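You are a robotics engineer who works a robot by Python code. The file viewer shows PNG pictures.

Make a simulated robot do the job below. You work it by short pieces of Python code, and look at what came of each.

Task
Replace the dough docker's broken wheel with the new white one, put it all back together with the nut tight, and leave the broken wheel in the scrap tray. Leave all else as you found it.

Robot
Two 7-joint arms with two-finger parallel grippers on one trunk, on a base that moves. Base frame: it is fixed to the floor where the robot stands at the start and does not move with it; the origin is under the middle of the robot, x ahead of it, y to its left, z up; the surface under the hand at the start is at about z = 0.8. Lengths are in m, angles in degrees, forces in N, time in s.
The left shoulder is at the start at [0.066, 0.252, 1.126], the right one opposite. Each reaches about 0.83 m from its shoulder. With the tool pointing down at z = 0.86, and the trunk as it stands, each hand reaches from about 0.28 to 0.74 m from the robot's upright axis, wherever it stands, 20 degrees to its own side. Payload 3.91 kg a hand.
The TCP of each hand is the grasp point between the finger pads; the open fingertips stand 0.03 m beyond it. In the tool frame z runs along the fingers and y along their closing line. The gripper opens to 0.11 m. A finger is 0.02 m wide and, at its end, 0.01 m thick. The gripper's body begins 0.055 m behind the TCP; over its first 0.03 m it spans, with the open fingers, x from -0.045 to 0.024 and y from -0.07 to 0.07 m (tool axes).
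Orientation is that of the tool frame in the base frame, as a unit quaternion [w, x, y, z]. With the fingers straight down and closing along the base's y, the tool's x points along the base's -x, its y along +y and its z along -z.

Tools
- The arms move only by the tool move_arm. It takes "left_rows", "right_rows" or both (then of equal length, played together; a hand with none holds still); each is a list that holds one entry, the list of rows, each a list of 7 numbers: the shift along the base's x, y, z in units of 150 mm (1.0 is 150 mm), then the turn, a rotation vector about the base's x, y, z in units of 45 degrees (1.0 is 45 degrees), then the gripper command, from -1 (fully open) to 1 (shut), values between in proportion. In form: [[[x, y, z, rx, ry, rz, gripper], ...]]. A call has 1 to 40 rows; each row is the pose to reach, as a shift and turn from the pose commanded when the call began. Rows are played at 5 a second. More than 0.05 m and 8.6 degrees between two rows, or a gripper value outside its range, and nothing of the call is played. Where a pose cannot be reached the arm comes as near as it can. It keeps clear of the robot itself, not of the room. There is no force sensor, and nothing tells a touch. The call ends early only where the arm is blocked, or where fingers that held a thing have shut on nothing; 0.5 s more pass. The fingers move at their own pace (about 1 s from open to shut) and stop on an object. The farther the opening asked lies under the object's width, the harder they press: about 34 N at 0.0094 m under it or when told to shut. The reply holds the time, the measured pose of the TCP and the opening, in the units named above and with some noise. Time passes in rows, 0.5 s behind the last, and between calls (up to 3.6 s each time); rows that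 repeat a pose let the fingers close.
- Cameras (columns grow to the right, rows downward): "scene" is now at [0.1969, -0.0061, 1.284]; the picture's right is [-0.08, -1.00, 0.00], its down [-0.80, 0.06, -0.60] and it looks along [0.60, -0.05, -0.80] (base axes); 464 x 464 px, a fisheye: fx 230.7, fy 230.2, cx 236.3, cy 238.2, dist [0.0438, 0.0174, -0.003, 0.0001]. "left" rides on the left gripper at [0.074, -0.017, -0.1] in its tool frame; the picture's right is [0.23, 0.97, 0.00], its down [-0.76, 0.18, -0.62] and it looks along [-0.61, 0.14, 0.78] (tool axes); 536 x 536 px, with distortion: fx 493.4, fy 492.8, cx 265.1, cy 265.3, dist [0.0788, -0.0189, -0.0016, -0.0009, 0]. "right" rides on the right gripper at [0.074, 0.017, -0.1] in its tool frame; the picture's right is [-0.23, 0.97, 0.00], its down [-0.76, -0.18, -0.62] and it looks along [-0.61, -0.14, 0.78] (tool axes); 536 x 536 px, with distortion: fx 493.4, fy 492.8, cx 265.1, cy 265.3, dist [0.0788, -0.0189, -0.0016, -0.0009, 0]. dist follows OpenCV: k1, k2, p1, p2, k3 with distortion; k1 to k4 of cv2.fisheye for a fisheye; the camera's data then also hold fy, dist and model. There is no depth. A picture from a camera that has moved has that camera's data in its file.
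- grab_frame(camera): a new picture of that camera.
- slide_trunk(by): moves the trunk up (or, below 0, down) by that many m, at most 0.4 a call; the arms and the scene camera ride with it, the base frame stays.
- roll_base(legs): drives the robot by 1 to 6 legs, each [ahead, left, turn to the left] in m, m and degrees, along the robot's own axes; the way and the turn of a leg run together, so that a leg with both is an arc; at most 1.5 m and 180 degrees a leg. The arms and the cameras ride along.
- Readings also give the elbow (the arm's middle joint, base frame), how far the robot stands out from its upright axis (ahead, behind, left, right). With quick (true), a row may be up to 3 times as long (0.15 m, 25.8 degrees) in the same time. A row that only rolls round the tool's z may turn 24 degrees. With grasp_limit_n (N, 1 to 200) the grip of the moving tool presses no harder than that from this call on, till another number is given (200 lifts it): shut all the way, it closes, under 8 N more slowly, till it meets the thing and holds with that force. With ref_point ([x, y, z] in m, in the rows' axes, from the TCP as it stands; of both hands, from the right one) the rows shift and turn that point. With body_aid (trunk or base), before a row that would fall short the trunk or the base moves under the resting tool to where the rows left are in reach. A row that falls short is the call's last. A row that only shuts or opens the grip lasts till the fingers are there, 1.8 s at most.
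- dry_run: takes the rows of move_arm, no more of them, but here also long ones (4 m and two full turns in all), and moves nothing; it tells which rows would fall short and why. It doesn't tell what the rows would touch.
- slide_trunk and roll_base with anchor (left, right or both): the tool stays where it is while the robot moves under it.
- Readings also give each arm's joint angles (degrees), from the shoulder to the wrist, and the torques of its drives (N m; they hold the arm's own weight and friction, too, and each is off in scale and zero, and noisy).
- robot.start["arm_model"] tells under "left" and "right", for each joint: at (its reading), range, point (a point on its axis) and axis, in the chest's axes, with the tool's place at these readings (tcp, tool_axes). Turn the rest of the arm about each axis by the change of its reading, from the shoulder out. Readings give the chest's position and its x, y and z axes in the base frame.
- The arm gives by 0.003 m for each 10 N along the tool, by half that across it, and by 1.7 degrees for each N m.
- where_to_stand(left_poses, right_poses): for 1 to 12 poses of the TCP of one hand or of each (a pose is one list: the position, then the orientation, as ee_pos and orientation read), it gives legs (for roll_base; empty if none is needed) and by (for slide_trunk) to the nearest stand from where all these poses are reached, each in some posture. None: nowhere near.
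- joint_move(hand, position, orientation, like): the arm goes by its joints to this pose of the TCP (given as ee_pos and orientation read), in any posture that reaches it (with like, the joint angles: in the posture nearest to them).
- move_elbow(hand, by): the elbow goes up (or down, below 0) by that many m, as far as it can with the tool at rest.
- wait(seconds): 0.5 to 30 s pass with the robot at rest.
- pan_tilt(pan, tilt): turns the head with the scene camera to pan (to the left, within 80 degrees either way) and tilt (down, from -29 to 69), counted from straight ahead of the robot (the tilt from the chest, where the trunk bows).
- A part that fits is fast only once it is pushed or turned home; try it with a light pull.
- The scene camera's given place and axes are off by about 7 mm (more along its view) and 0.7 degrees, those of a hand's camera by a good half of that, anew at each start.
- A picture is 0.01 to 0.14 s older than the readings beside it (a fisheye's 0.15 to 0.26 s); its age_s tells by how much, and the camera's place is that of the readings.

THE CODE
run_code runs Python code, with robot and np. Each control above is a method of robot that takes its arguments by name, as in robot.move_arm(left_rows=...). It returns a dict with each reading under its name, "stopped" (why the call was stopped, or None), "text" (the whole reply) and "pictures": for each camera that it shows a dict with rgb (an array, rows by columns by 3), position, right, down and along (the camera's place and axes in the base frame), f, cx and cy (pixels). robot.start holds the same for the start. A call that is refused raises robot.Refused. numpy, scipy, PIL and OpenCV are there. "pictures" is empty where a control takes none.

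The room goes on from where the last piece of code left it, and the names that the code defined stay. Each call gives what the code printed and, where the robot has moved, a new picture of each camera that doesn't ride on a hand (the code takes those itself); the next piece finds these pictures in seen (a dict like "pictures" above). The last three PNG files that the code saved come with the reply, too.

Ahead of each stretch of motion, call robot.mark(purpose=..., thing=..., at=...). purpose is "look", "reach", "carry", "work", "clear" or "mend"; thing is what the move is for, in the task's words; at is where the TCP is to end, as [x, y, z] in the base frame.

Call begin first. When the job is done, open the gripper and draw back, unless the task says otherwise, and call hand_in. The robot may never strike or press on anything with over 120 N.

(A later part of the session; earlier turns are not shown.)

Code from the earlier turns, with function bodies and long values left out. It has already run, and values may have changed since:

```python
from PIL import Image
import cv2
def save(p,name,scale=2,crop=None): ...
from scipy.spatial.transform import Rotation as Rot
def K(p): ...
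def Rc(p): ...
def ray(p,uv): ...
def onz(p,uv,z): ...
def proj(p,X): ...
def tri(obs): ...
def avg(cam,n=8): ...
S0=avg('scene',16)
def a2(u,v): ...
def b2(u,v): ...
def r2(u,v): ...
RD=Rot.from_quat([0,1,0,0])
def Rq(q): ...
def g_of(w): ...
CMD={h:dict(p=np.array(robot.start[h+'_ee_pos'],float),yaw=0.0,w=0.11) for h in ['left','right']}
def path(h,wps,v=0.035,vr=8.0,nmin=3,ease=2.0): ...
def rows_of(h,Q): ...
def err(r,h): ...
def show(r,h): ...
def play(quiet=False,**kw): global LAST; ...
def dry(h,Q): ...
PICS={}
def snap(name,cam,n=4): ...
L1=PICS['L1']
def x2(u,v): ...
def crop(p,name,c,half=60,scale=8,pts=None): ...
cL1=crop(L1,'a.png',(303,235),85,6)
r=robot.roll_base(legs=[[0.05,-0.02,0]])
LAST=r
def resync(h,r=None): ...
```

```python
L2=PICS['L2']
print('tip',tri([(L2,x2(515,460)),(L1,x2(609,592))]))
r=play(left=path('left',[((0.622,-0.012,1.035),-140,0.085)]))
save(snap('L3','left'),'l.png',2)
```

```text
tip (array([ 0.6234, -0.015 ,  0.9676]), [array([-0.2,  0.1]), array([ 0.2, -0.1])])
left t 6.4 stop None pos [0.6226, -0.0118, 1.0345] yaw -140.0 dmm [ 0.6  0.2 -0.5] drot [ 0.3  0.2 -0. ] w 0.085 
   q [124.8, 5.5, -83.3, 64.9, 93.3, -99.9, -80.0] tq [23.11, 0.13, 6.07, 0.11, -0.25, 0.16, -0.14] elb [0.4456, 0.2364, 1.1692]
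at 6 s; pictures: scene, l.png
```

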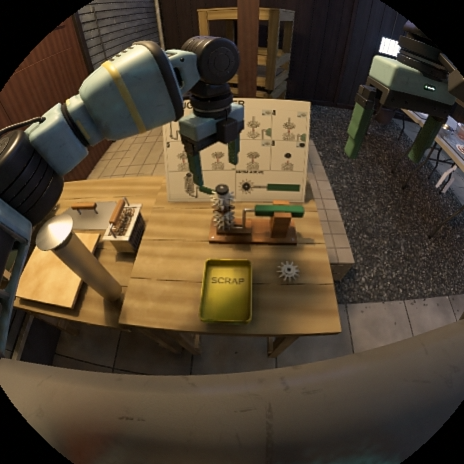

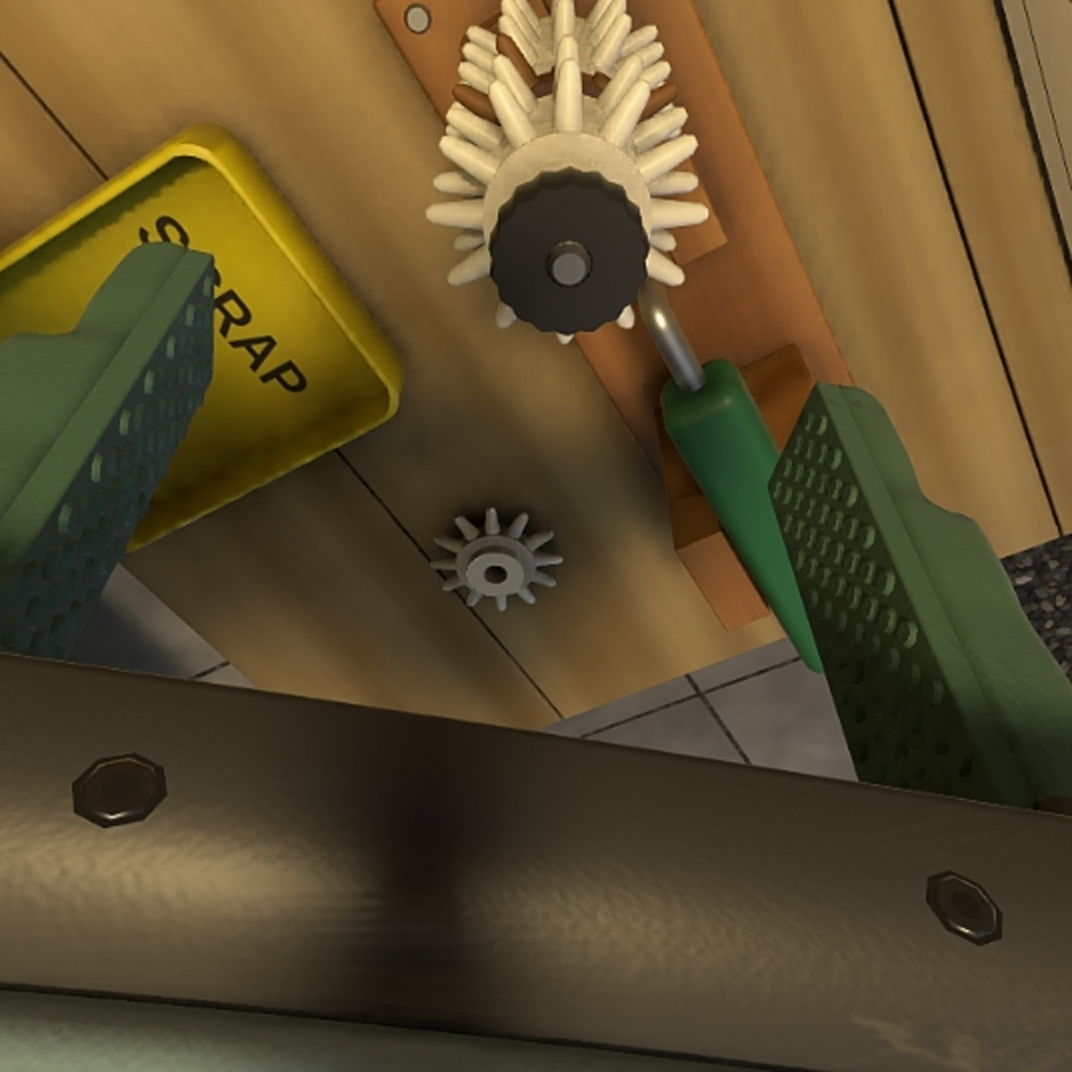

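```python
L3=PICS['L3']
X,e=tri([(L2,x2(515,460)),(L1,x2(609,592)),(L3,x2(569,268))]);print(X,e)
r=play(left=path('left',[((X[0],X[1],1.003),-220,0.056)]))
print(r['text'])
save(snap('L4','left'),'l.png',2)
```

```text
[ 0.6273 -0.0187  0.9602] [array([1.7, 0.6]), array([ 0.4, -1.9]), array([0.6, 3.7])]
left t 9.2 stop None pos [0.628, -0.0199, 1.0029] yaw -220.0 dmm [ 0.7 -1.2 -0.1] drot [-0.1 -0.2 -0.3] w 0.0564 
   q [121.5, 4.4, -83.7, 63.6, 90.4, -97.5, -160.9] tq [23.56, -0.24, 6.5, 0.28, -0.12, 0.0, -0.13] elb [0.4493, 0.2292, 1.1504]
time_s: 9.2
left_ee_pos: [0.628, -0.0199, 1.0029]
left_orientation: [0.0, 0.939, -0.345, 0.002]
left_gripper_width: 0.0564
left_joint angles: [121.5, 4.4, -83.7, 63.6, 90.4, -97.5, -160.9]
left_joint torques: [23.56, -0.24, 6.5, 0.28, -0.12, 0.0, -0.13]
left_elbow: [0.4493, 0.2292, 1.1504]
right_ee_pos: [0.4878, -0.2558, 1.1625]
right_orientation: [0.0, 0.001, 1.0, 0.0]
right_gripper_width: 0.1099
right_joint angles: [135.4, 46.5, -72.3, 105.4, -68.4, 115.2, -114.2]
right_joint torques: [10.67, -1.02, 3.69, -1.86, 0.08, 0.02, 0.17]
right_elbow: [0.3497, -0.4922, 1.2114]
left joints allow a turn about the tool's z of: [10.0, -330.0]
trunk travel left (down, up): [-0.39, 0.124]
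robot x, y, heading: [0.0533, -0.0179, -0.2]
stands out: [0.673, 0.295, 0.318, 0.548]
chest position: [0.0966, -0.0192, 1.1346]
chest axes: [[0.8853, 0.0001, -0.4651], [-0.0001, 1.0, 0.0], [0.4651, 0.0, 0.8853]]
head pan, tilt: [-4.5, 53.2]
at 9 s; pictures: scene, l.png
```

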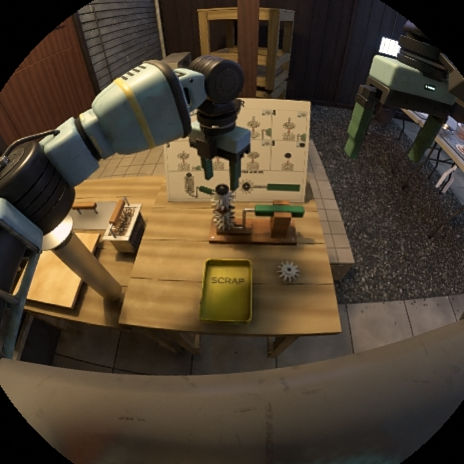

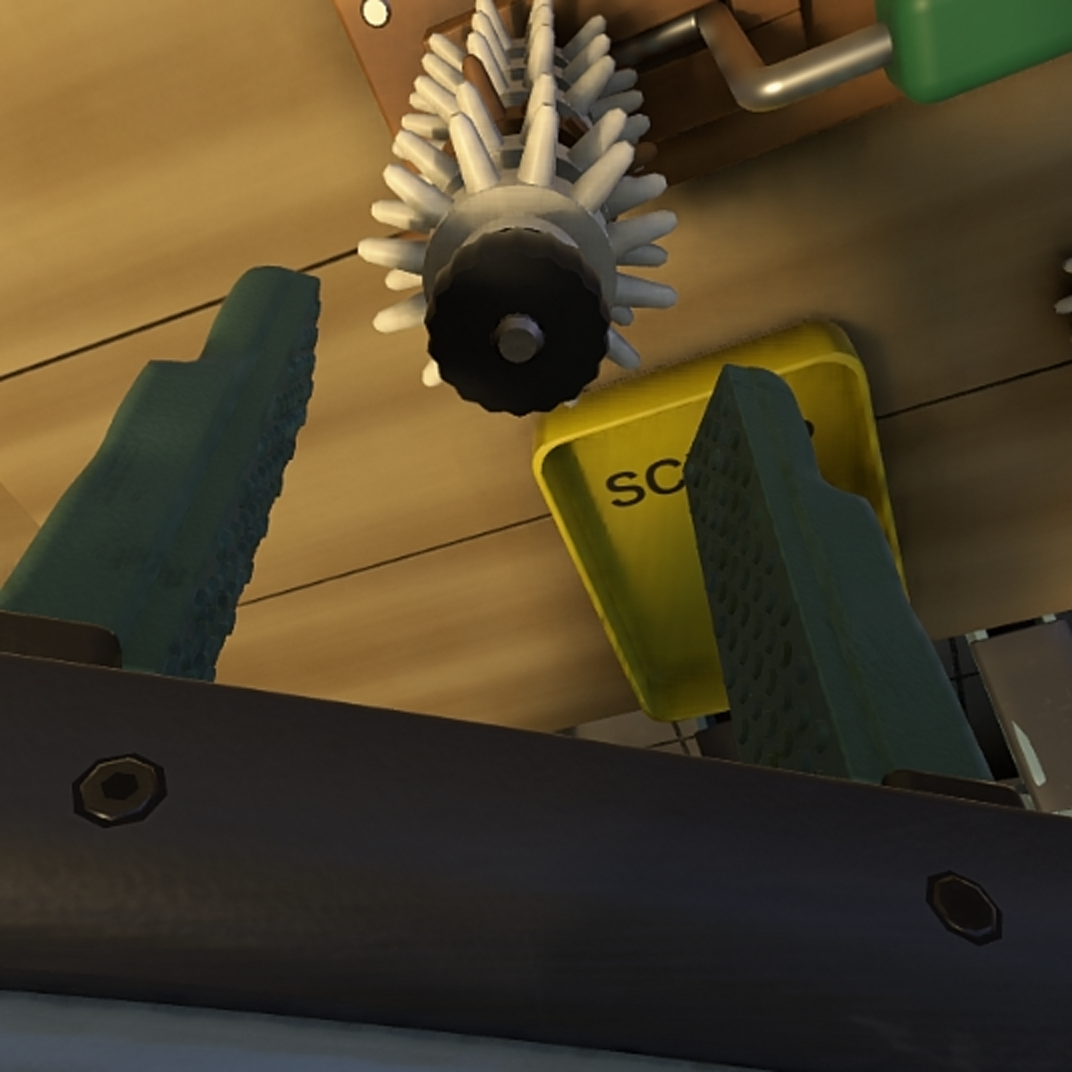

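```python
OBS={
'L0':dict(FL=r2(68,349)),
'L1':dict(tip=x2(609,592),NL=x2(593,244),FL=x2(696,348),NR=x2(264,552),new=x2(103,411),cw=x2(711,645)),
'L2':dict(tip=x2(515,460),NL=x2(521,114),FL=x2(638,237),NR=x2(185,470),cw=x2(661,570)),
'L3':dict(tip=x2(569,268),NL=x2(418,19),new=x2(495,574)),
'L4':dict(tip=x2(518,344),FL=x2(376,11)),
'R0':dict(NR=r2(510,194),new=r2(547,31),cw=r2(689,412)),
'R2':dict(NR=x2(712,144),cw=x2(961,473)),
}
FOBS={'L2':{(1,1):x2(897,399),(-1,1):x2(842,497),(1,-1):x2(115,233),(-1,-1):x2(121,358)},
'L3':{(1,1):x2(817,383),(-1,1):x2(768,486),(1,-1):x2(213,254),(-1,-1):x2(212,372)},
'L4':{(1,1):x2(726,364),(-1,1):x2(684,468),(1,-1):x2(320,277)}}
def sheet(items,name,half=12,scale=8,cols=6,gain=True):
    T=[]
    for lab,p,uv in items:
        M=np.array([[1/scale,0,uv[0]-half+.5/scale],[0,1/scale,uv[1]-half+.5/scale]])
        im=cv2.warpAffine(p['rgb'],M,(2*half*scale,)*2,flags=cv2.INTER_CUBIC|cv2.WARP_INVERSE_MAP)
        if gain: im=np.clip(255*(im/max(1,im.max()))**0.7,0,255).astype(np.uint8)
        c=half*scale; im[c-1:c+1,c-5:c+5]=(255,0,0); im[c-5:c+5,c-1:c+1]=(255,0,0)
        cv2.putText(im,lab,(3,14),0,0.5,(0,255,255),1); T.append(im)
    while len(T)%cols: T.append(T[0]*0)
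    Image.fromarray(np.vstack([np.hstack(T[i:i+cols]) for i in range(0,len(T),cols)])).save(name)
sheet([(k+' '+str(n),PICS[k],uv) for O in (OBS,FOBS) for k in O for n,uv in O[k].items()],'a.png')
for k in ['L1','L2','L3','L4']:
    p=PICS[k]; r=p['r']; R=Rq(r['left_orientation']); print(k,R.inv().apply(p['position']-np.array(r['left_ee_pos'])),(R.inv()*Rot.from_matrix(Rc(p))).as_rotvec(degrees=True))
```

```text
L1 [ 0.0725 -0.0165 -0.1001] [-32.4751 -25.6568  73.7767]
L2 [ 0.0744 -0.0165 -0.0998] [-32.4549 -25.9814  73.7411]
L3 [ 0.0732 -0.0164 -0.1001] [-32.5252 -25.6875  73.7309]
L4 [ 0.0733 -0.0188 -0.1   ] [-32.6905 -25.8259  73.8228]
at 9 s; pictures: a.png
```

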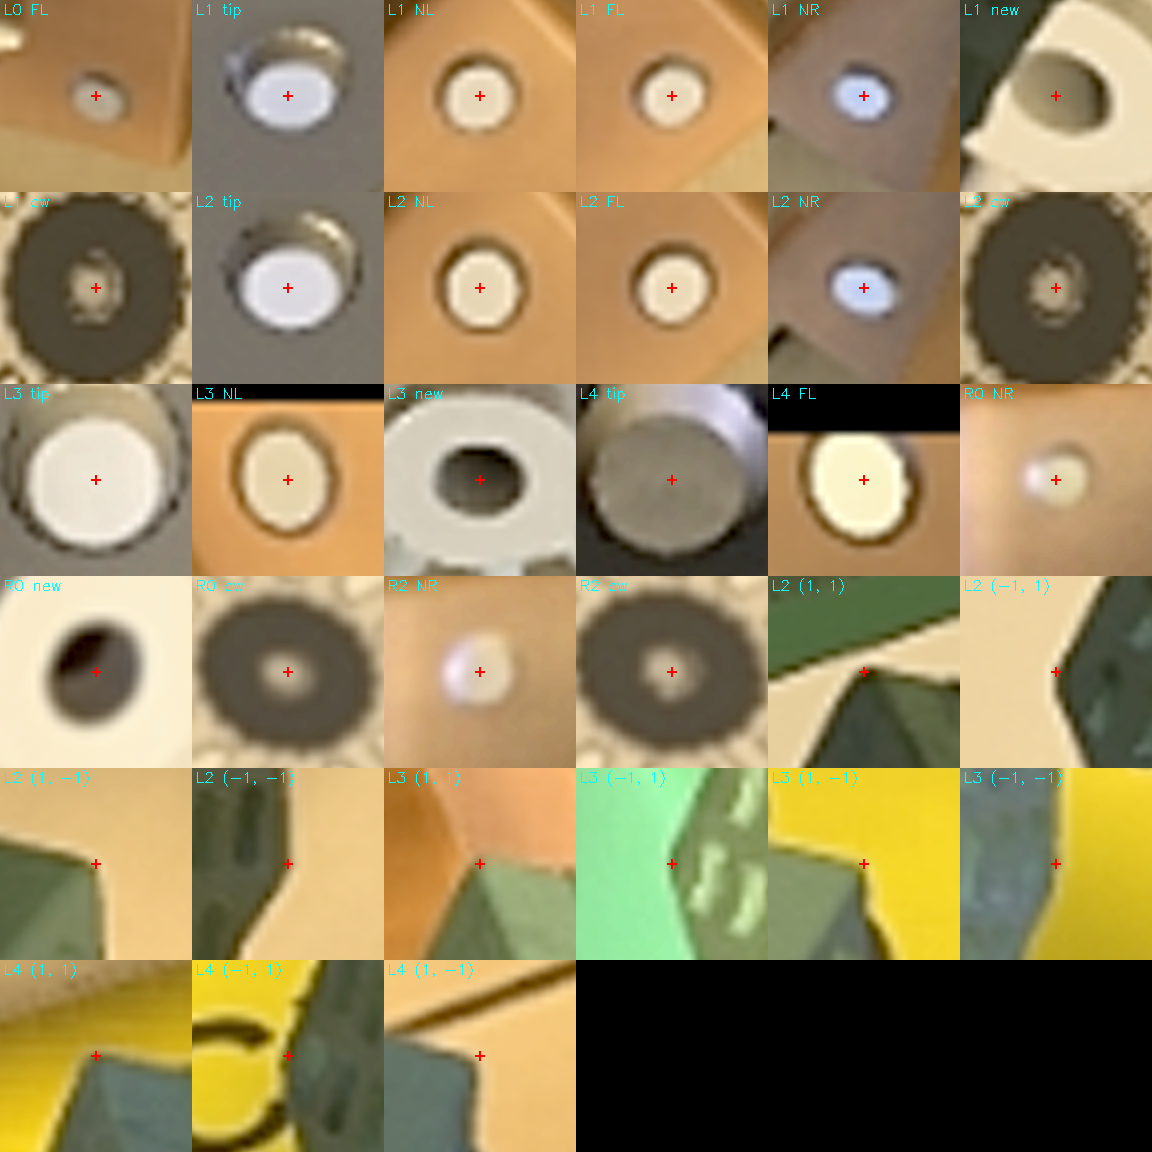

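```python
for i in range(3):
    p=robot.grab_frame(camera='left')['pictures']['left'];print(p['position'],p['along'],p['right'])
for i in range(2):
    p=robot.grab_frame(camera='right')['pictures']['right'];print(p['position'],p['along'],p['right'])
p=PICS['R2'];print(p['position'],p['along'],p['right'])
AM=robot.start['arm_model']
def fk(h,r):
    m=AM[h]; q=np.array(r[h+'_joint angles'])-m['at']; R=np.eye(3);t=np.zeros(3)
    for a,pt,d in zip(m['axis'],m['point'],q):
        a=np.array(a)/np.linalg.norm(a); Ri=Rot.from_rotvec(a*d,degrees=True).as_matrix(); t=t+R@(pt-Ri@np.array(pt)); R=R@Ri
    C=np.array(r['chest axes']).T
    return C@(R@m['tcp']+t)+r['chest position'], C@R@np.array(m['tool_axes']).T, R@m['tcp']+t
for k in ['L0','L1','L2','L3','L4','R0','R2']:
    p=PICS[k];h=p['cam'];r=p['r']; a,R,b=fk(h,r); c=p['cmd'][h]; Rcm=Rot.from_euler('z',c['yaw'],degrees=True)*RD
    print(k,'cmd',c['p'],'read',r[h+'_ee_pos'],'fk',a,'cam-in-cmd',Rcm.inv().apply(p['position']-c['p']),(Rcm.inv()*Rot.from_matrix(Rc(p))).as_rotvec(degrees=True))
```

```text
[ 0.6957 -0.0529  1.1032] [-0.5534  0.284  -0.783 ] [-0.4581 -0.8889  0.0013]
[ 0.6957 -0.0529  1.1032] [-0.5534  0.284  -0.783 ] [-0.4581 -0.8889  0.0013]
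[ 0.6957 -0.0529  1.1032] [-0.5534  0.284  -0.783 ] [-0.4581 -0.8889  0.0013]
[ 0.4124 -0.2387  1.2614] [ 0.607  -0.1422 -0.7819] [0.2284 0.9735 0.0003]
[ 0.4124 -0.2387  1.2614] [ 0.607  -0.1422 -0.7819] [0.2284 0.9735 0.0003]
[ 0.4121 -0.2387  1.262 ] [ 0.6081 -0.1414 -0.7812] [ 0.2254  0.9742 -0.0008]
L0 cmd [0.3949 0.1774 1.1418] read [0.3949, 0.1774, 1.1418] fk [0.3937 0.179  1.1426] cam-in-cmd [ 0.0748 -0.0161 -0.1009] [-32.4718 -25.6418  73.6729]
L1 cmd [0.54  0.055 1.07 ] read [0.5389, 0.0562, 1.0705] fk [0.5397 0.056  1.071 ] cam-in-cmd [ 0.0739 -0.0171 -0.1006] [-32.5004 -25.5762  73.9064]
L2 cmd [0.5873 0.0366 1.0706] read [0.5873, 0.0366, 1.0706] fk [0.5866 0.0369 1.0703] cam-in-cmd [ 0.0742 -0.0165 -0.1   ] [-32.3792 -25.8283  73.7881]
L3 cmd [ 0.622 -0.012  1.035] read [0.6226, -0.0118, 1.0345] fk [ 0.6219 -0.0116  1.0337] cam-in-cmd [ 0.0738 -0.0155 -0.0997] [-32.2123 -25.9089  73.6425]
L4 cmd [ 0.6273 -0.0187  1.003 ] read [0.628, -0.0199, 1.0029] fk [ 0.6285 -0.0185  1.0013] cam-in-cmd [ 0.0744 -0.0177 -0.1002] [-32.4247 -25.8129  74.1826]
R0 cmd [ 0.4395 -0.236   1.1601] read [0.4395, -0.236, 1.1601] fk [ 0.4392 -0.236   1.1627] cam-in-cmd [ 0.0744  0.0169 -0.1015] [-27.4054 -34.573   98.8387]
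R2 cmd [ 0.4859 -0.257   1.162 ] read [0.4859, -0.257, 1.162] fk [ 0.4858 -0.2556  1.1621] cam-in-cmd [ 0.0738  0.0182 -0.1   ] [-27.4692 -34.5636  98.509 ]
at 9 s; pictures: none, as the robot has not moved
```

```python
from scipy.optimize import least_squares
def nud(O,k,n,du,dv): O[k][n]=(O[k][n][0]+du/8,O[k][n][1]+dv/8)
for a in [('L0','FL',2,4),('L1','tip',2,-1),('L1','new',6,-4),('L2','tip',2,1),('L2','NL',3,1),('L3','tip',-1,3),('L3','NL',-2,0),('L4','tip',-4,3),('L4','FL',-4,2),('R0','NR',5,0),('R0','new',-2,1),('R0','cw',0,3),('R2','NR',3,-1),('R2','cw',-4,0),('L2','cw',-2,0),('L1','cw',-2,0),('L1','NR',-2,0)]: nud(OBS,*a)
for a in [('L2',(1,1),0,-5),('L2',(-1,1),0,5),('L3',(1,1),0,-8),('L4',(1,1),0,-5),('L4',(1,-1),-3,0),('L4',(-1,1),0,6),('L2',(-1,-1),0,8),('L3',(-1,-1),0,10)]: nud(FOBS,*a)
def mount(h):
    s=1 if h=='left' else -1
    pos=np.array([0.074,-0.017*s,-0.1]); M=np.array([[0.2286*s,0.9735,0],[-0.7611,0.1788*s,-0.6235],[-0.607,0.1425*s,0.7819]]).T
    u,_,vt=np.linalg.svd(M); return pos,u@vt
def toolpose(p):
    pos,M=mount(p['cam']); R=Rc(p)@M.T; return np.array(p['position'])-R@pos,R
CAL={'left':np.zeros(6),'right':np.zeros(6)}; DP={}
def corr(p,cal=None,dp=None):
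    h=p['cam']; cal=CAL[h] if cal is None else cal; t,R=toolpose(p); pos,M=mount(h)
    if dp is not None: t=t+dp[:3]/1000; R=Rot.from_rotvec(dp[3:],degrees=True).as_matrix()@R
    q=dict(p); q['position']=t+R@(pos+cal[:3]/1000); C=R@Rot.from_rotvec(cal[3:],degrees=True).as_matrix()@M
    q['right'],q['down'],q['along']=C.T; q['t']=t;q['R']=R; return q
def C_(k): return corr(PICS[k],dp=DP.get(k))
def BA(sp=0.4,sr=0.1,sf=1.0,verbose=True):
    global PTS,FING
    names=sorted({n for k in OBS for n in OBS[k]}); ks=sorted(set(OBS)|set(FOBS))
    X0=np.concatenate([tri([(PICS[k],OBS[k][n]) for k in OBS if n in OBS[k]])[0]*1000 for n in names])
    x0=np.r_[np.zeros(12),8,0,30,X0,np.zeros(6*len(ks))]
    def un(x): return {'left':x[:6],'right':x[6:12]},x[12:15],dict(zip(names,x[15:15+len(X0)].reshape(-1,3)/1000)),dict(zip(ks,x[15+len(X0):].reshape(-1,6)))
    def res(x,pr=False):
        cal,fg,P,dp=un(x); o=[cal[h]/np.array([2.5]*3+[.3]*3) for h in cal]+[(fg-[8,0,30])/[3,1,1]]
        for k in ks:
            h=PICS[k]['cam']; q=corr(PICS[k],cal[h],dp[k]); o.append(dp[k]/np.array([sp]*3+[sr]*3)); e=[]
            for n,uv in OBS.get(k,{}).items(): e.append(proj(q,P[n])-uv); o.append(e[-1]/0.3)
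            w=PICS[k]['r'][h+'_gripper_width']
            for (a,b),uv in FOBS.get(k,{}).items(): e.append(proj(q,q['t']+q['R']@[a*fg[0]/1000,b*(w/2+fg[1]/1000),fg[2]/1000])-uv); o.append(e[-1]/sf)
            if pr: print(k,np.round(dp[k],2),'maxerr',np.round(np.abs(e).max(),2))
        return np.concatenate(o)
    s=least_squares(res,x0); cal,FING,PTS,dp=un(s.x); CAL.update(cal); DP.update(dp)
    sd=np.sqrt(np.diag(np.linalg.inv(s.jac.T@s.jac))); sc,sfg,sP,_=un(sd)
    if verbose: res(s.x,True)
    print('chi2',2*s.cost,'dof',len(s.fun)-len(x0),'fing',FING)
    for h in cal: print(h,np.round(cal[h],2),np.round(sc[h],2))
    for n in names: print(n,PTS[n],np.round(sP[n]*1000,2))
BA(sf=100);BA()
```

```text
L0 [ 0.    0.06 -0.02  0.02  0.01  0.02] maxerr 0.03
L1 [-0.2   0.19 -0.11 -0.02  0.12 -0.01] maxerr 0.14
L2 [ 0.42 -0.08  0.28 -0.01 -0.11 -0.03] maxerr 9.27
L3 [-0.47  0.14 -0.03  0.02  0.01  0.  ] maxerr 7.79
L4 [ 0.09 -0.31 -0.1   0.01 -0.02  0.  ] maxerr 7.42
R0 [-0.12  0.04 -0.02  0.01  0.04  0.04] maxerr 0.09
R2 [ 0.28 -0.04  0.   -0.03 -0.08 -0.03] maxerr 0.19
chi2 23.311591415955704 dof 48 fing [ 8.1624  0.0256 29.9973]
left [ 0.16  2.93 -0.73  0.32 -0.04  0.11] [0.82 0.58 2.04 0.07 0.16 0.19]
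right [-6.17  0.19  0.92  0.14 -0.44 -0.16] [1.67 1.91 2.05 0.23 0.22 0.25]
FL [0.6624 0.0078 0.8149] [0.57 0.49 3.1 ]
NL [0.6023 0.0152 0.8153] [0.37 0.47 3.04]
NR [ 0.5777 -0.1939  0.8143] [0.77 1.42 3.46]
cw [ 0.7621 -0.0911  0.8424] [2.08 1.21 3.76]
new [ 0.4897 -0.1637  0.8171] [0.7  1.19 3.21]
tip [ 0.6286 -0.0185  0.9611] [0.35 0.34 2.33]
L0 [ 0.09  0.04  0.05  0.   -0.05  0.03] maxerr 0.06
L1 [-0.11  0.33 -0.1  -0.01  0.12  0.  ] maxerr 0.22
L2 [ 0.32 -0.07  0.23  0.   -0.07 -0.03] maxerr 0.74
L3 [-0.5   0.25 -0.02  0.03  0.01  0.01] maxerr 0.88
L4 [ 0.04 -0.57 -0.14 -0.01 -0.02  0.  ] maxerr 0.39
R0 [-0.08  0.04 -0.03  0.01  0.03  0.03] maxerr 0.08
R2 [ 0.24 -0.02 -0.01 -0.02 -0.06 -0.02] maxerr 0.17
chi2 33.85811211251252 dof 48 fing [ 9.7073  1.5379 29.8051]
left [-0.52  3.55  0.11  0.33 -0.09  0.39] [0.55 0.28 1.07 0.07 0.14 0.1 ]
right [-6.31  0.87  1.33  0.06 -0.42 -0.14] [1.61 1.87 1.86 0.22 0.21 0.24]
FL [0.6618 0.0072 0.8165] [0.47 0.37 1.91]
NL [0.6022 0.0148 0.8166] [0.35 0.41 1.82]
NR [ 0.5768 -0.1927  0.816 ] [0.56 1.25 2.35]
cw [ 0.7597 -0.0908  0.8449] [1.66 1.18 2.68]
new [ 0.4895 -0.1626  0.8183] [0.62 1.03 2.13]
tip [ 0.6283 -0.0188  0.9616] [0.28 0.28 1.05]
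at 9 s; pictures: none, as the robot has not moved
```

```python
AX=PTS['tip'].copy()
def pol(X): d=X-AX; return 'r %.1f ang %.1f z %.4f'%(np.hypot(d[0],d[1])*1000,np.degrees(np.arctan2(d[1],d[0])),X[2])
c1,c2,c3,c4=[C_(k) for k in ['L1','L2','L3','L4']]
def circ(P):
    P=np.array(P)[:,:2]; s=least_squares(lambda x:np.linalg.norm(P-x[:2],axis=1)-x[2],np.r_[P.mean(0),0.02]); return s.x
for z in [0.92,0.925,0.93]:
    P=onz(c3,[x2(*u) for u in [(433,213),(447,145),(497,93),(567,68),(640,90),(690,142),(702,214),(677,279),(625,322),(565,336),(504,322),(454,279)]],z); print(z,'L3',circ(P))
    P4=onz(c4,[x2(*u) for u in [(367,248),(393,174),(459,122),(546,112),(624,149),(668,219),(668,297),(632,361),(432,378),(383,324)]],z); print(z,'L4',circ(P4))
    P1=onz(c1,[cL1(*u) for u in [(250,760),(250,652),(321,549),(445,492),(596,490),(714,548),(775,650),(762,757),(320,843)]],z); print(z,'L1',circ(P1))
    if z==0.925: print([pol(x) for x in P])
for z in [0.954,0.956,0.958]:
    print(z,'nut L3',circ(onz(c3,[x2(*u) for u in [(490,258),(650,258),(570,333),(515,312),(622,314)]],z)),'L1',circ(onz(c1,[cL1(*u) for u in [(368,860),(676,860),(520,970),(520,738),(420,775),(620,770),(420,942),(620,942)]],z)))
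def ring(c,r,z,n=48,a0=0): a=np.radians(a0+np.arange(n)*360/n); return np.c_[c[0]+r*np.cos(a),c[1]+r*np.sin(a),np.full(n,z)]
def oncyl(p,uv,r,c=None):
    c=AX if c is None else c; d=ray(p,uv);o=np.array(p['position']); e=o[:2]-c[:2]; a=d[:2]@d[:2];b=e@d[:2]; t=(-b-np.sqrt(max(0,b*b-a*(e@e-r*r))))/a; return o+t*d
for u in [(538,60),(546,134),(556,214),(567,295),(580,389),(596,490)]: print(pol(oncyl(c1,cL1(*u),0.0285)))
print('nut lower edge',pol(oncyl(c1,cL1(520,686),0.0145)),'upper',pol(oncyl(c1,cL1(520,738),0.0145)),'neck',pol(oncyl(c1,cL1(515,664),0.011)),'hub',pol(oncyl(c1,cL1(510,632),0.012)),'disc',pol(oncyl(c1,cL1(510,590),0.0175)))
crop(c3,'a.png',x2(495,560),42,12)
im=dict(c1);im['rgb']=(255*(c1['rgb']/255)**0.55).astype(np.uint8)
crop(im,'b.png',x2(607,545),50,10)
crop(c1,'c.png',x2(125,405),36,12)
```

```text
0.92 L3 [ 0.6252 -0.0238  0.0293]
0.92 L4 [ 0.6225 -0.0157  0.0298]
0.92 L1 [ 0.637  -0.0275  0.0289]
0.925 L3 [ 0.6262 -0.0222  0.0286]
0.925 L4 [ 0.6245 -0.0168  0.029 ]
0.925 L1 [ 0.6342 -0.0246  0.0283]
['r 28.5 ang 150.2 z 0.9250', 'r 26.6 ang 120.0 z 0.9250', 'r 24.6 ang 87.6 z 0.9250', 'r 24.7 ang 53.4 z 0.9250', 'r 25.2 ang 18.4 z 0.9250', 'r 27.4 ang -13.6 z 0.9250', 'r 29.5 ang -44.4 z 0.9250', 'r 31.3 ang -73.0 z 0.9250', 'r 32.2 ang -100.6 z 0.9250', 'r 32.4 ang -126.0 z 0.9250', 'r 31.9 ang -152.3 z 0.9250', 'r 30.8 ang 179.8 z 0.9250']
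0.93 L3 [ 0.6273 -0.0206  0.0279]
0.93 L4 [ 0.6264 -0.0179  0.0282]
0.93 L1 [ 0.6314 -0.0217  0.0277]
0.954 nut L3 [ 0.6278 -0.0203  0.0152] L1 [ 0.6316 -0.0221  0.0149]
0.956 nut L3 [ 0.6282 -0.0196  0.015 ] L1 [ 0.6303 -0.0208  0.0147]
0.958 nut L3 [ 0.6287 -0.0188  0.0149] L1 [ 0.6291 -0.0195  0.0146]
r 28.5 ang 113.5 z 0.8477
r 28.5 ang 114.0 z 0.8662
r 28.5 ang 114.2 z 0.8846
r 28.5 ang 114.1 z 0.9017
r 28.5 ang 114.0 z 0.9198
r 28.5 ang 113.5 z 0.9375
nut lower edge r 14.5 ang 129.1 z 0.9509 upper r 14.5 ang 130.9 z 0.9587 neck r 11.0 ang 128.8 z 0.9430 hub r 12.0 ang 130.3 z 0.9392 disc r 17.5 ang 130.4 z 0.9397
at 9 s; pictures: a.png, b.png, c.png
```

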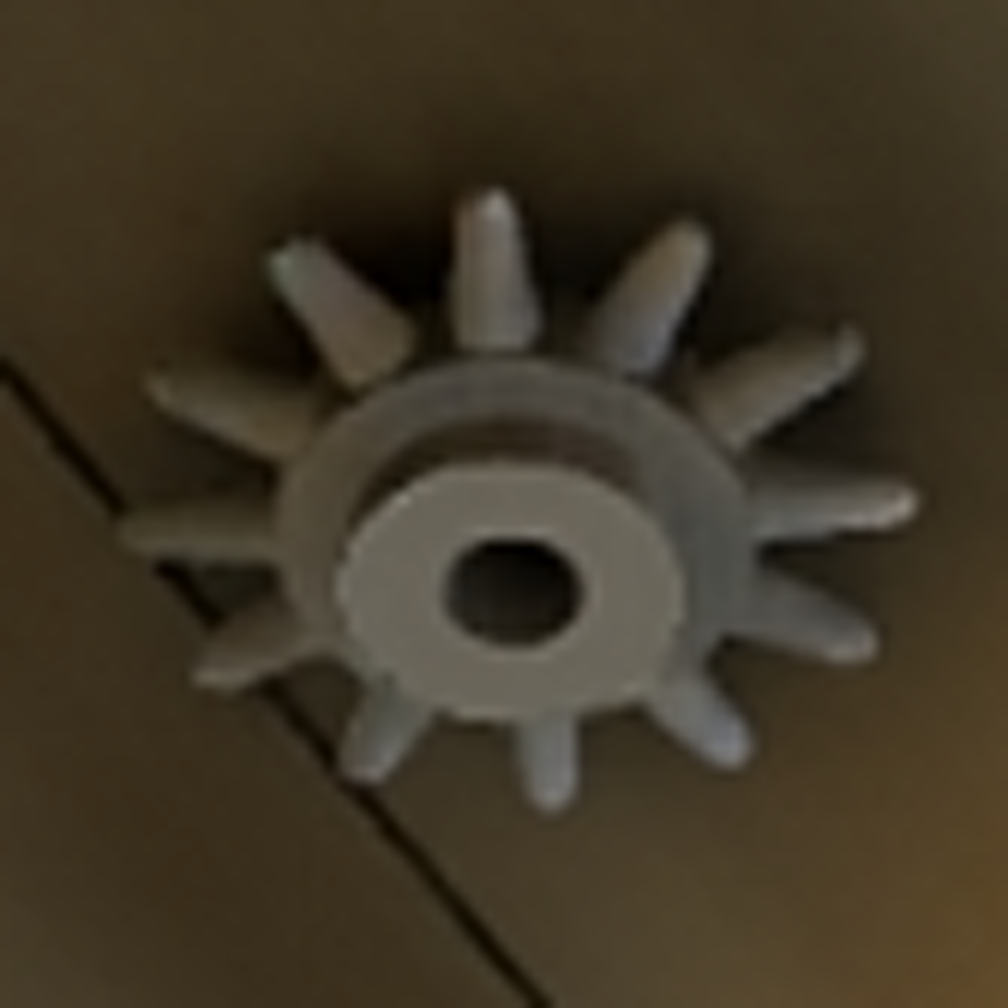

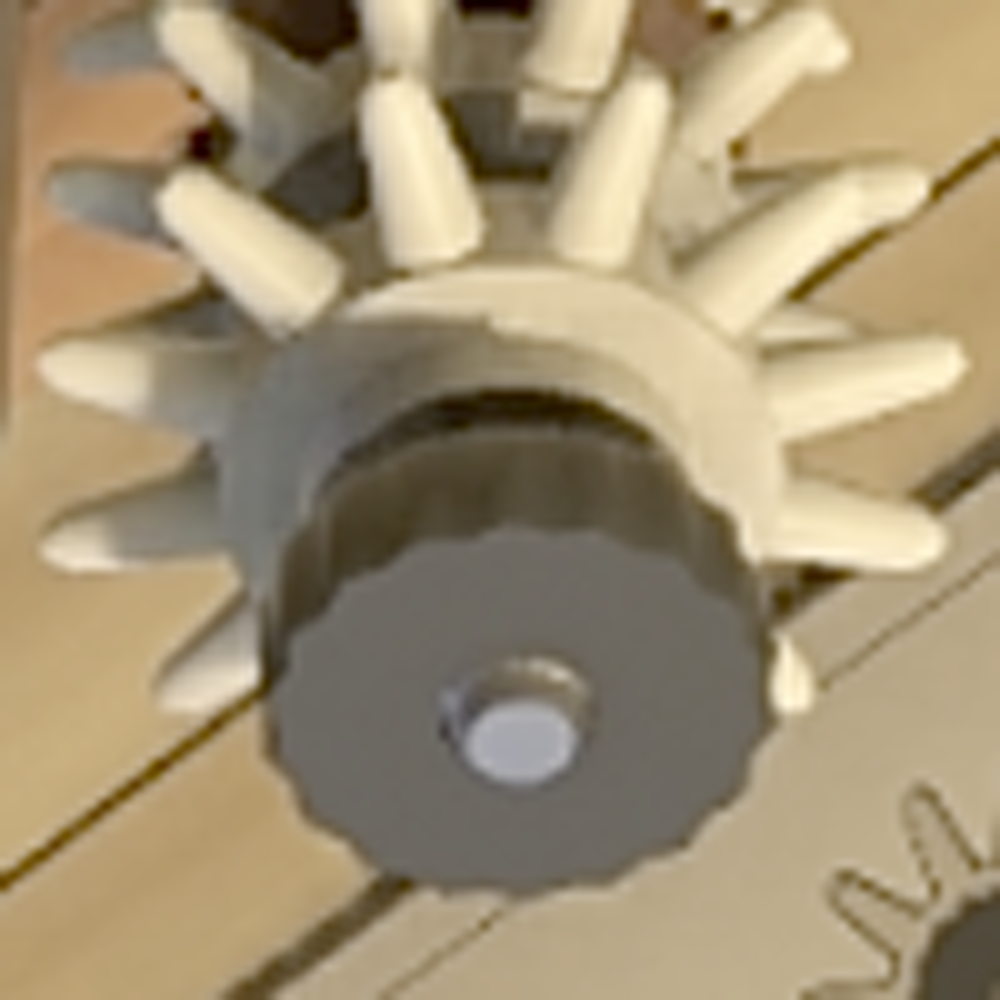

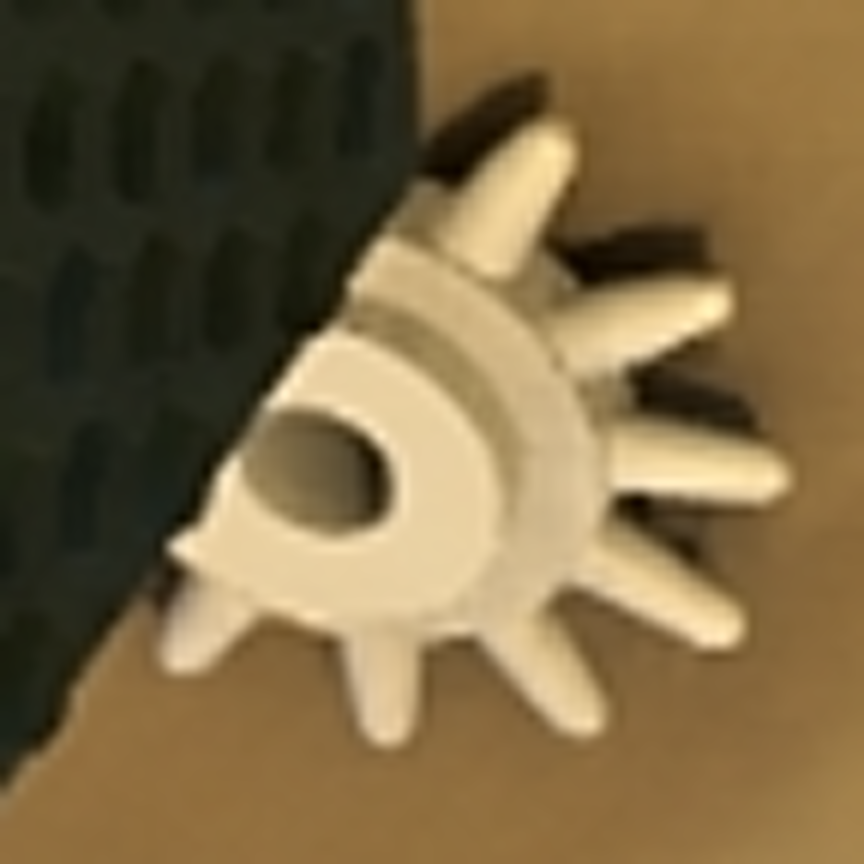

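```python
NZ=0.9755
robot.mark(purpose='reach',thing='nut',at=[AX[0],AX[1],NZ])
Q=path('left',[((AX[0],AX[1],NZ),-224,0.046)],v=0.01)
Q=np.vstack([Q,np.r_[Q[-1,:4],0.0]])
r=play(left=Q)
save(snap('L5','left'),'l.png',2)
print(toolpose(PICS['L5'])[0])
def turn(h,dyaw,dz=0,w=None,vr=22,ease=2.0):
    c=CMD[h]; return path(h,[(c['p']+[0,0,dz],c['yaw']+dyaw,c['w'] if w is None else w)],vr=vr,ease=ease)
dry('left',turn('left',325,0.001))
```

```text
left t 11.1 stop None pos [0.6309, -0.0184, 0.9744] yaw -224.0 dmm [ 2.6  0.4 -1.1] drot [0.  0.  0.1] w 0.0287 
   q [119.8, 4.9, -86.0, 64.5, 90.0, -94.5, -164.3] tq [23.09, -0.34, 6.58, 0.13, -0.23, -0.02, -0.2] elb [0.4482, 0.2296, 1.1372]
[ 0.6304 -0.0192  0.9746]
every row is in reach
at 11 s; pictures: scene, l.png
```

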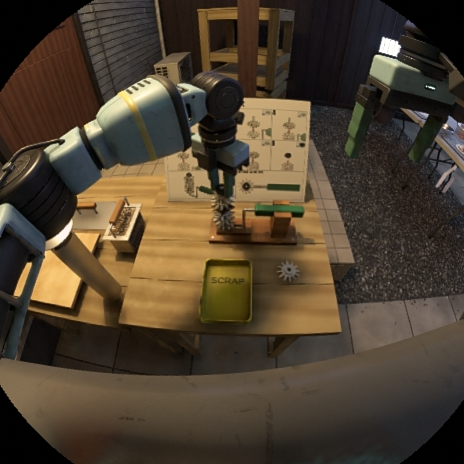

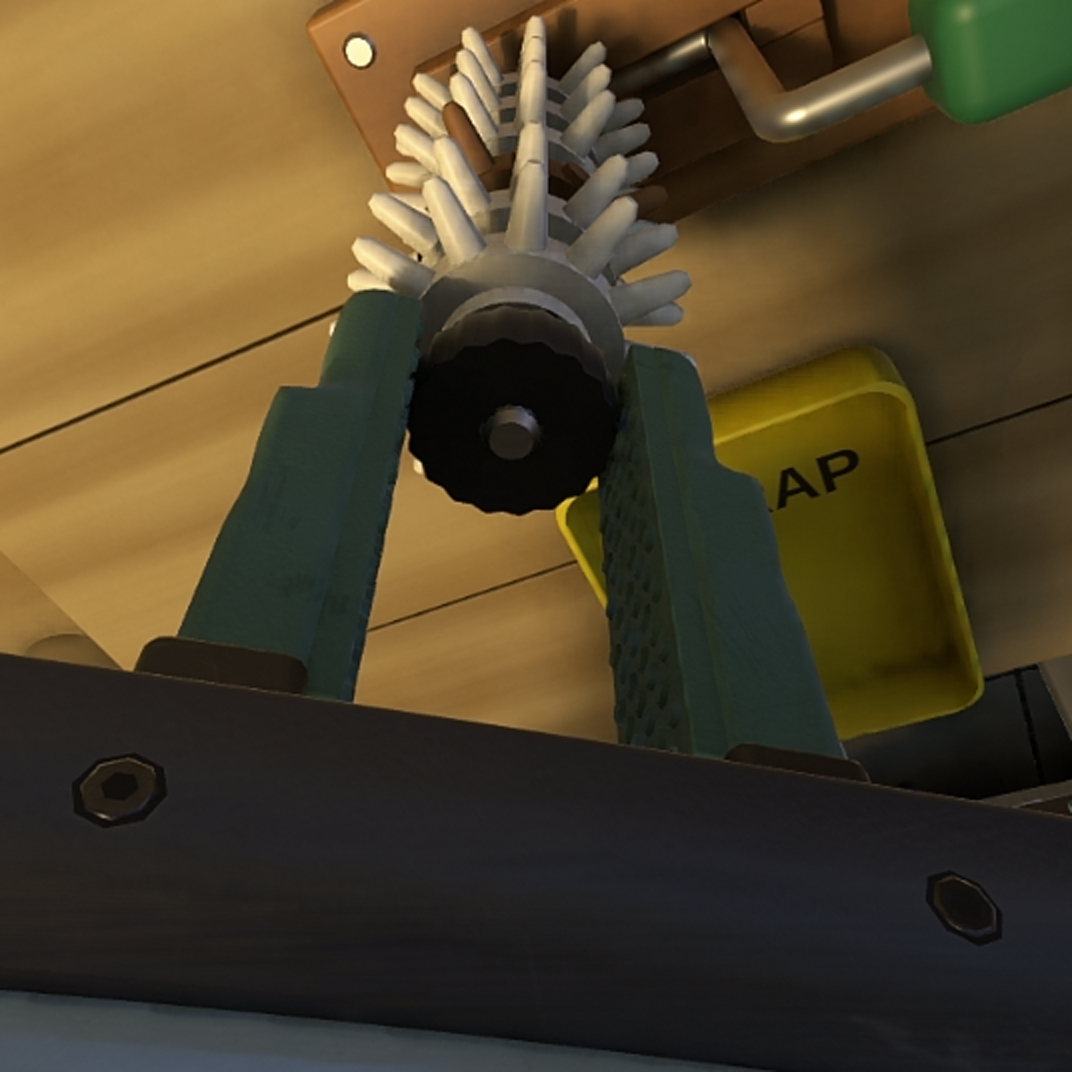

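```python
c5=C_('L5')
X=onz(c5,x2(512,439),AX[2]); print(X,'in tool',c5['R'].T@(X-c5['t']))
print(proj(c5,PTS['FL']),x2(358,52))
print(fk('left',LAST)[0],LAST['chest position'])
print(toolpose(snap('tmp','right',1))[0])
```

```text
[ 0.6309 -0.0195  0.9616] in tool [ 0.0006 -0.0002  0.013 ]
[179.2643  29.1911] (178.75, 25.75)
[ 0.6296 -0.0198  0.9747] [0.0971, -0.0209, 1.1351]
[ 0.4863 -0.2557  1.1614]
at 11 s; pictures: none, as the robot has not moved
```

```python
robot.mark(purpose='work',thing='nut',at=[AX[0],AX[1],NZ+0.0015])
Q=turn('left',325,0.0015,vr=21,ease=3); print(np.round(Q[:,3]))
r=play(left=Q)
save(snap('L6','left'),'l.png',2)
print(toolpose(PICS['L6'])[0])
```

```text
[-218. -206. -186. -166. -145. -124. -103.  -82.  -62.  -41.  -20.    1.
   22.   43.   64.   83.   95.  101.]
left t 15.1 stop None pos [0.6284, -0.0192, 0.9766] yaw 101.0 dmm [ 0.1 -0.4 -0.4] drot [-0.2  0.1  0. ] w 0.0268 
   q [120.2, 4.8, -86.6, 64.3, 90.8, -94.3, 160.6] tq [22.68, -0.98, 6.74, 0.06, -0.25, 0.08, -0.1] elb [0.4469, 0.2291, 1.1416]
[ 0.6302 -0.0193  0.9752]
at 15 s; pictures: scene, l.png
```

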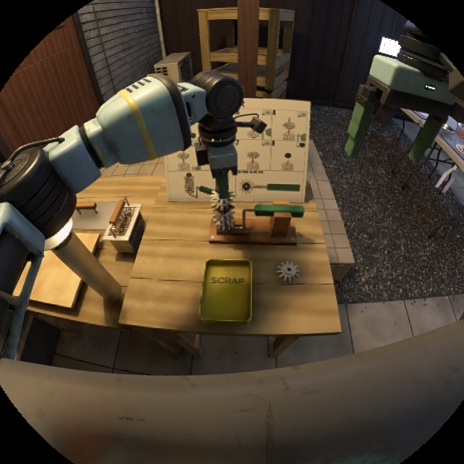

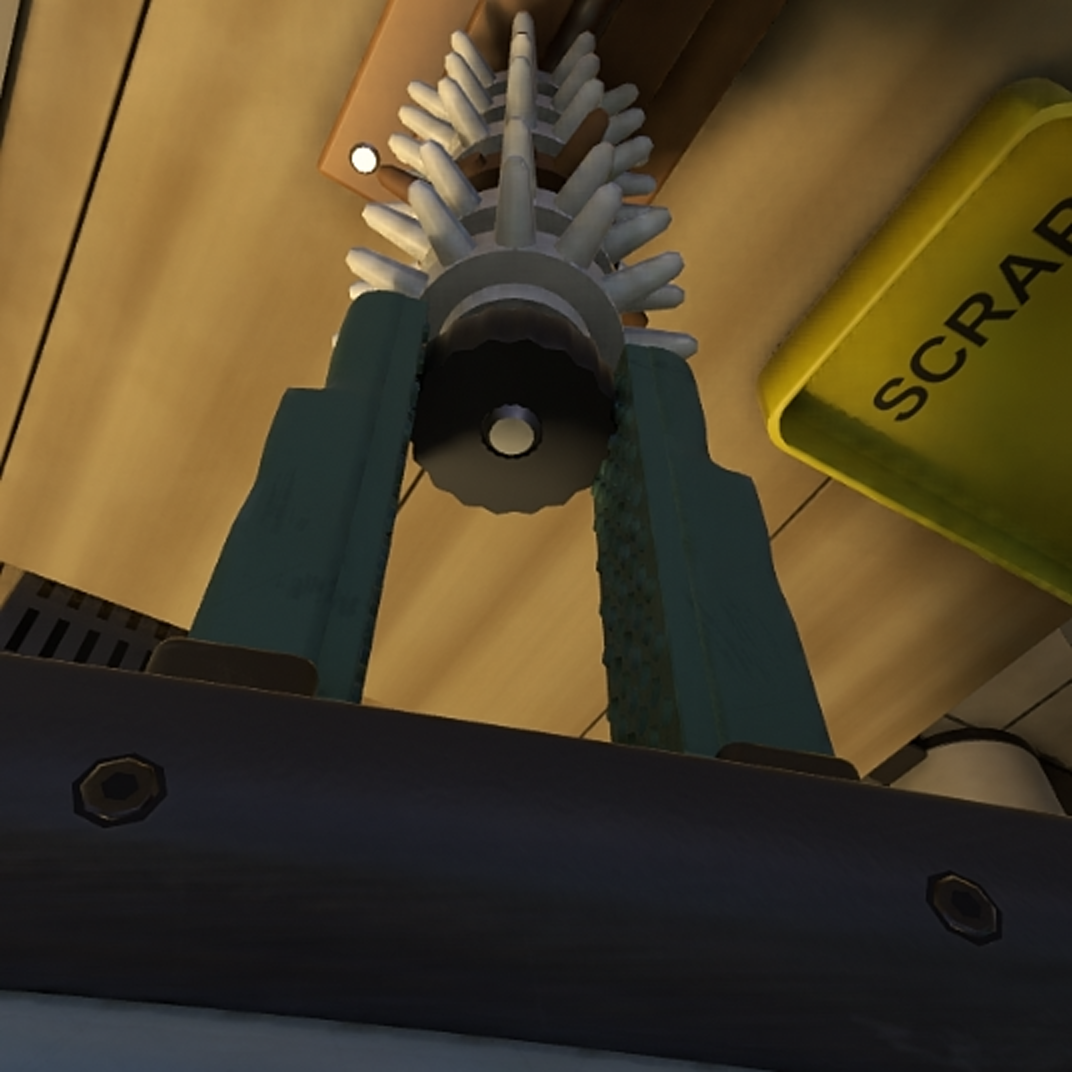

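```python
sheet([(k,PICS[k],x2(512,385)) for k in ['L5','L6']],'a.png',half=72,scale=5,cols=2)
c6=C_('L6')
def tproj(c,X): return proj(c,c['t']+np.atleast_2d(X)@c['R'].T)
print(tproj(c6,[0.0006,-0.0002,0.013]),tproj(c6,[0.0006,-0.0002,0.014]),tproj(c6,[0.017,0,0.0346]),tproj(c6,[0.017,0,0.0356]))
print(proj(c6,PTS['FL']),x2(364,159))
```

```text
[255.5862 219.1647] [255.6622 217.1516] [269.9126 130.1509] [269.9069 128.6984]
[183.5733  82.4407] (181.75, 79.25)
at 15 s; pictures: a.png
```

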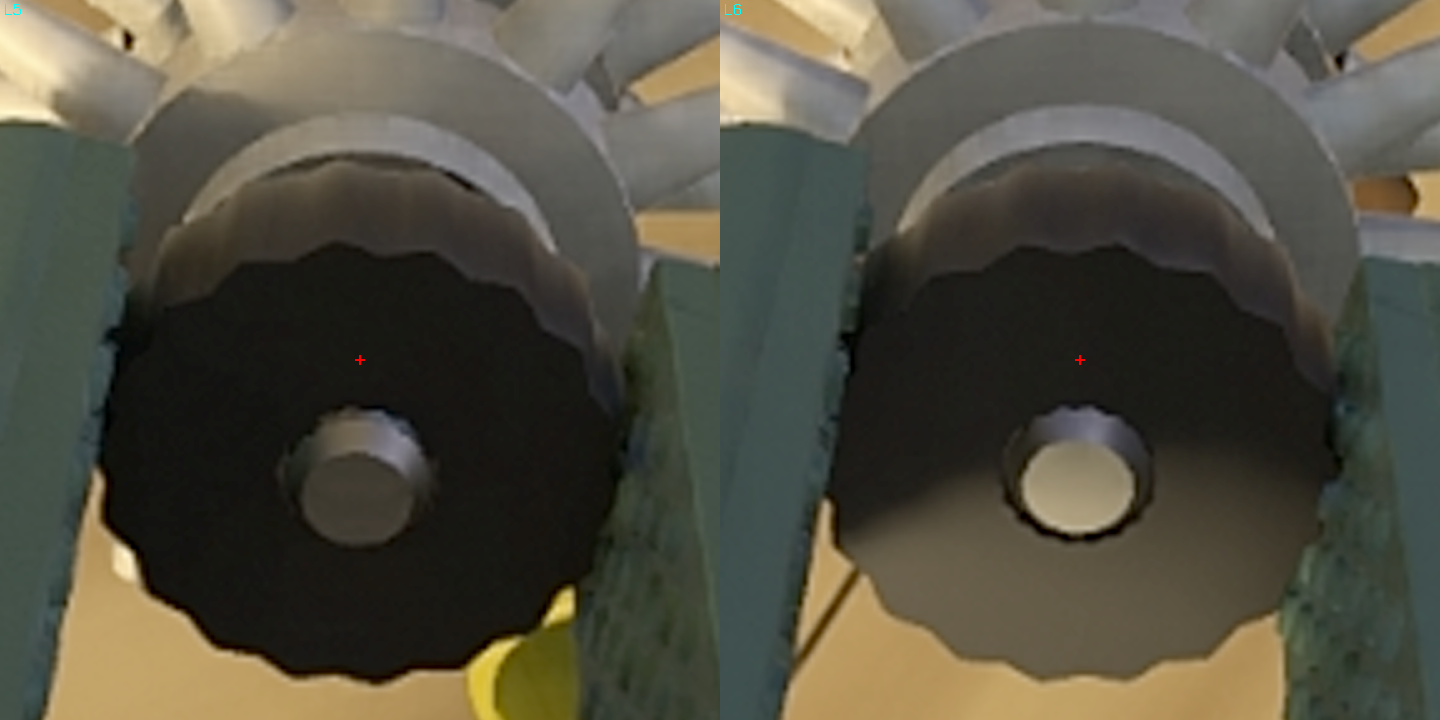

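```python
def chain(h,*steps):
    """each step: function of no args giving rows from CMD; returns joined rows"""
    keep=dict(CMD[h]); out=[]
    for s in steps:
        Q=np.atleast_2d(s()); out.append(Q); CMD[h]=dict(p=Q[-1,:3].copy(),yaw=Q[-1,3],w=Q[-1,4])
    CMD[h]=keep; return np.vstack(out)
def grip(h,w): c=CMD[h]; return np.r_[c['p'],c['yaw'],w][None]
TURNED=316.; NS=1
def unscrew(extra=0.0013):
    global TURNED,NS
    h='left'; z0=NZ+TURNED/360*0.00125; z1=z0+320/360*0.00125+extra
    robot.mark(purpose='work',thing='nut',at=[AX[0],AX[1],z1])
    Q=chain(h,lambda:grip(h,0.042),lambda:turn(h,-320,z0-CMD[h]['p'][2],vr=23),lambda:grip(h,0.0),lambda:turn(h,320,z1-z0,vr=23))
    r=play(left=Q); TURNED+=320; NS+=1
    snap('U%d'%NS,'left'); print(len(Q),'rows; turned',TURNED)
PICS['U1']=PICS['L6']
unscrew()
sheet([(k,PICS[k],x2(512,385)) for k in ['U1','U2']],'a.png',half=72,scale=5,cols=2)
```

```text
left t 23.7 stop None pos [0.6293, -0.0196, 0.978] yaw 101.0 dmm [ 1.  -0.8 -1. ] drot [-0.1  0.1  0. ] w 0.0277 
   q [120.2, 4.7, -86.2, 64.1, 90.6, -94.6, 160.5] tq [24.69, 0.31, 7.03, 0.14, -0.32, -0.1, -0.24] elb [0.4471, 0.2298, 1.141]
34 rows; turned 636.0
at 24 s; pictures: scene, a.png
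```

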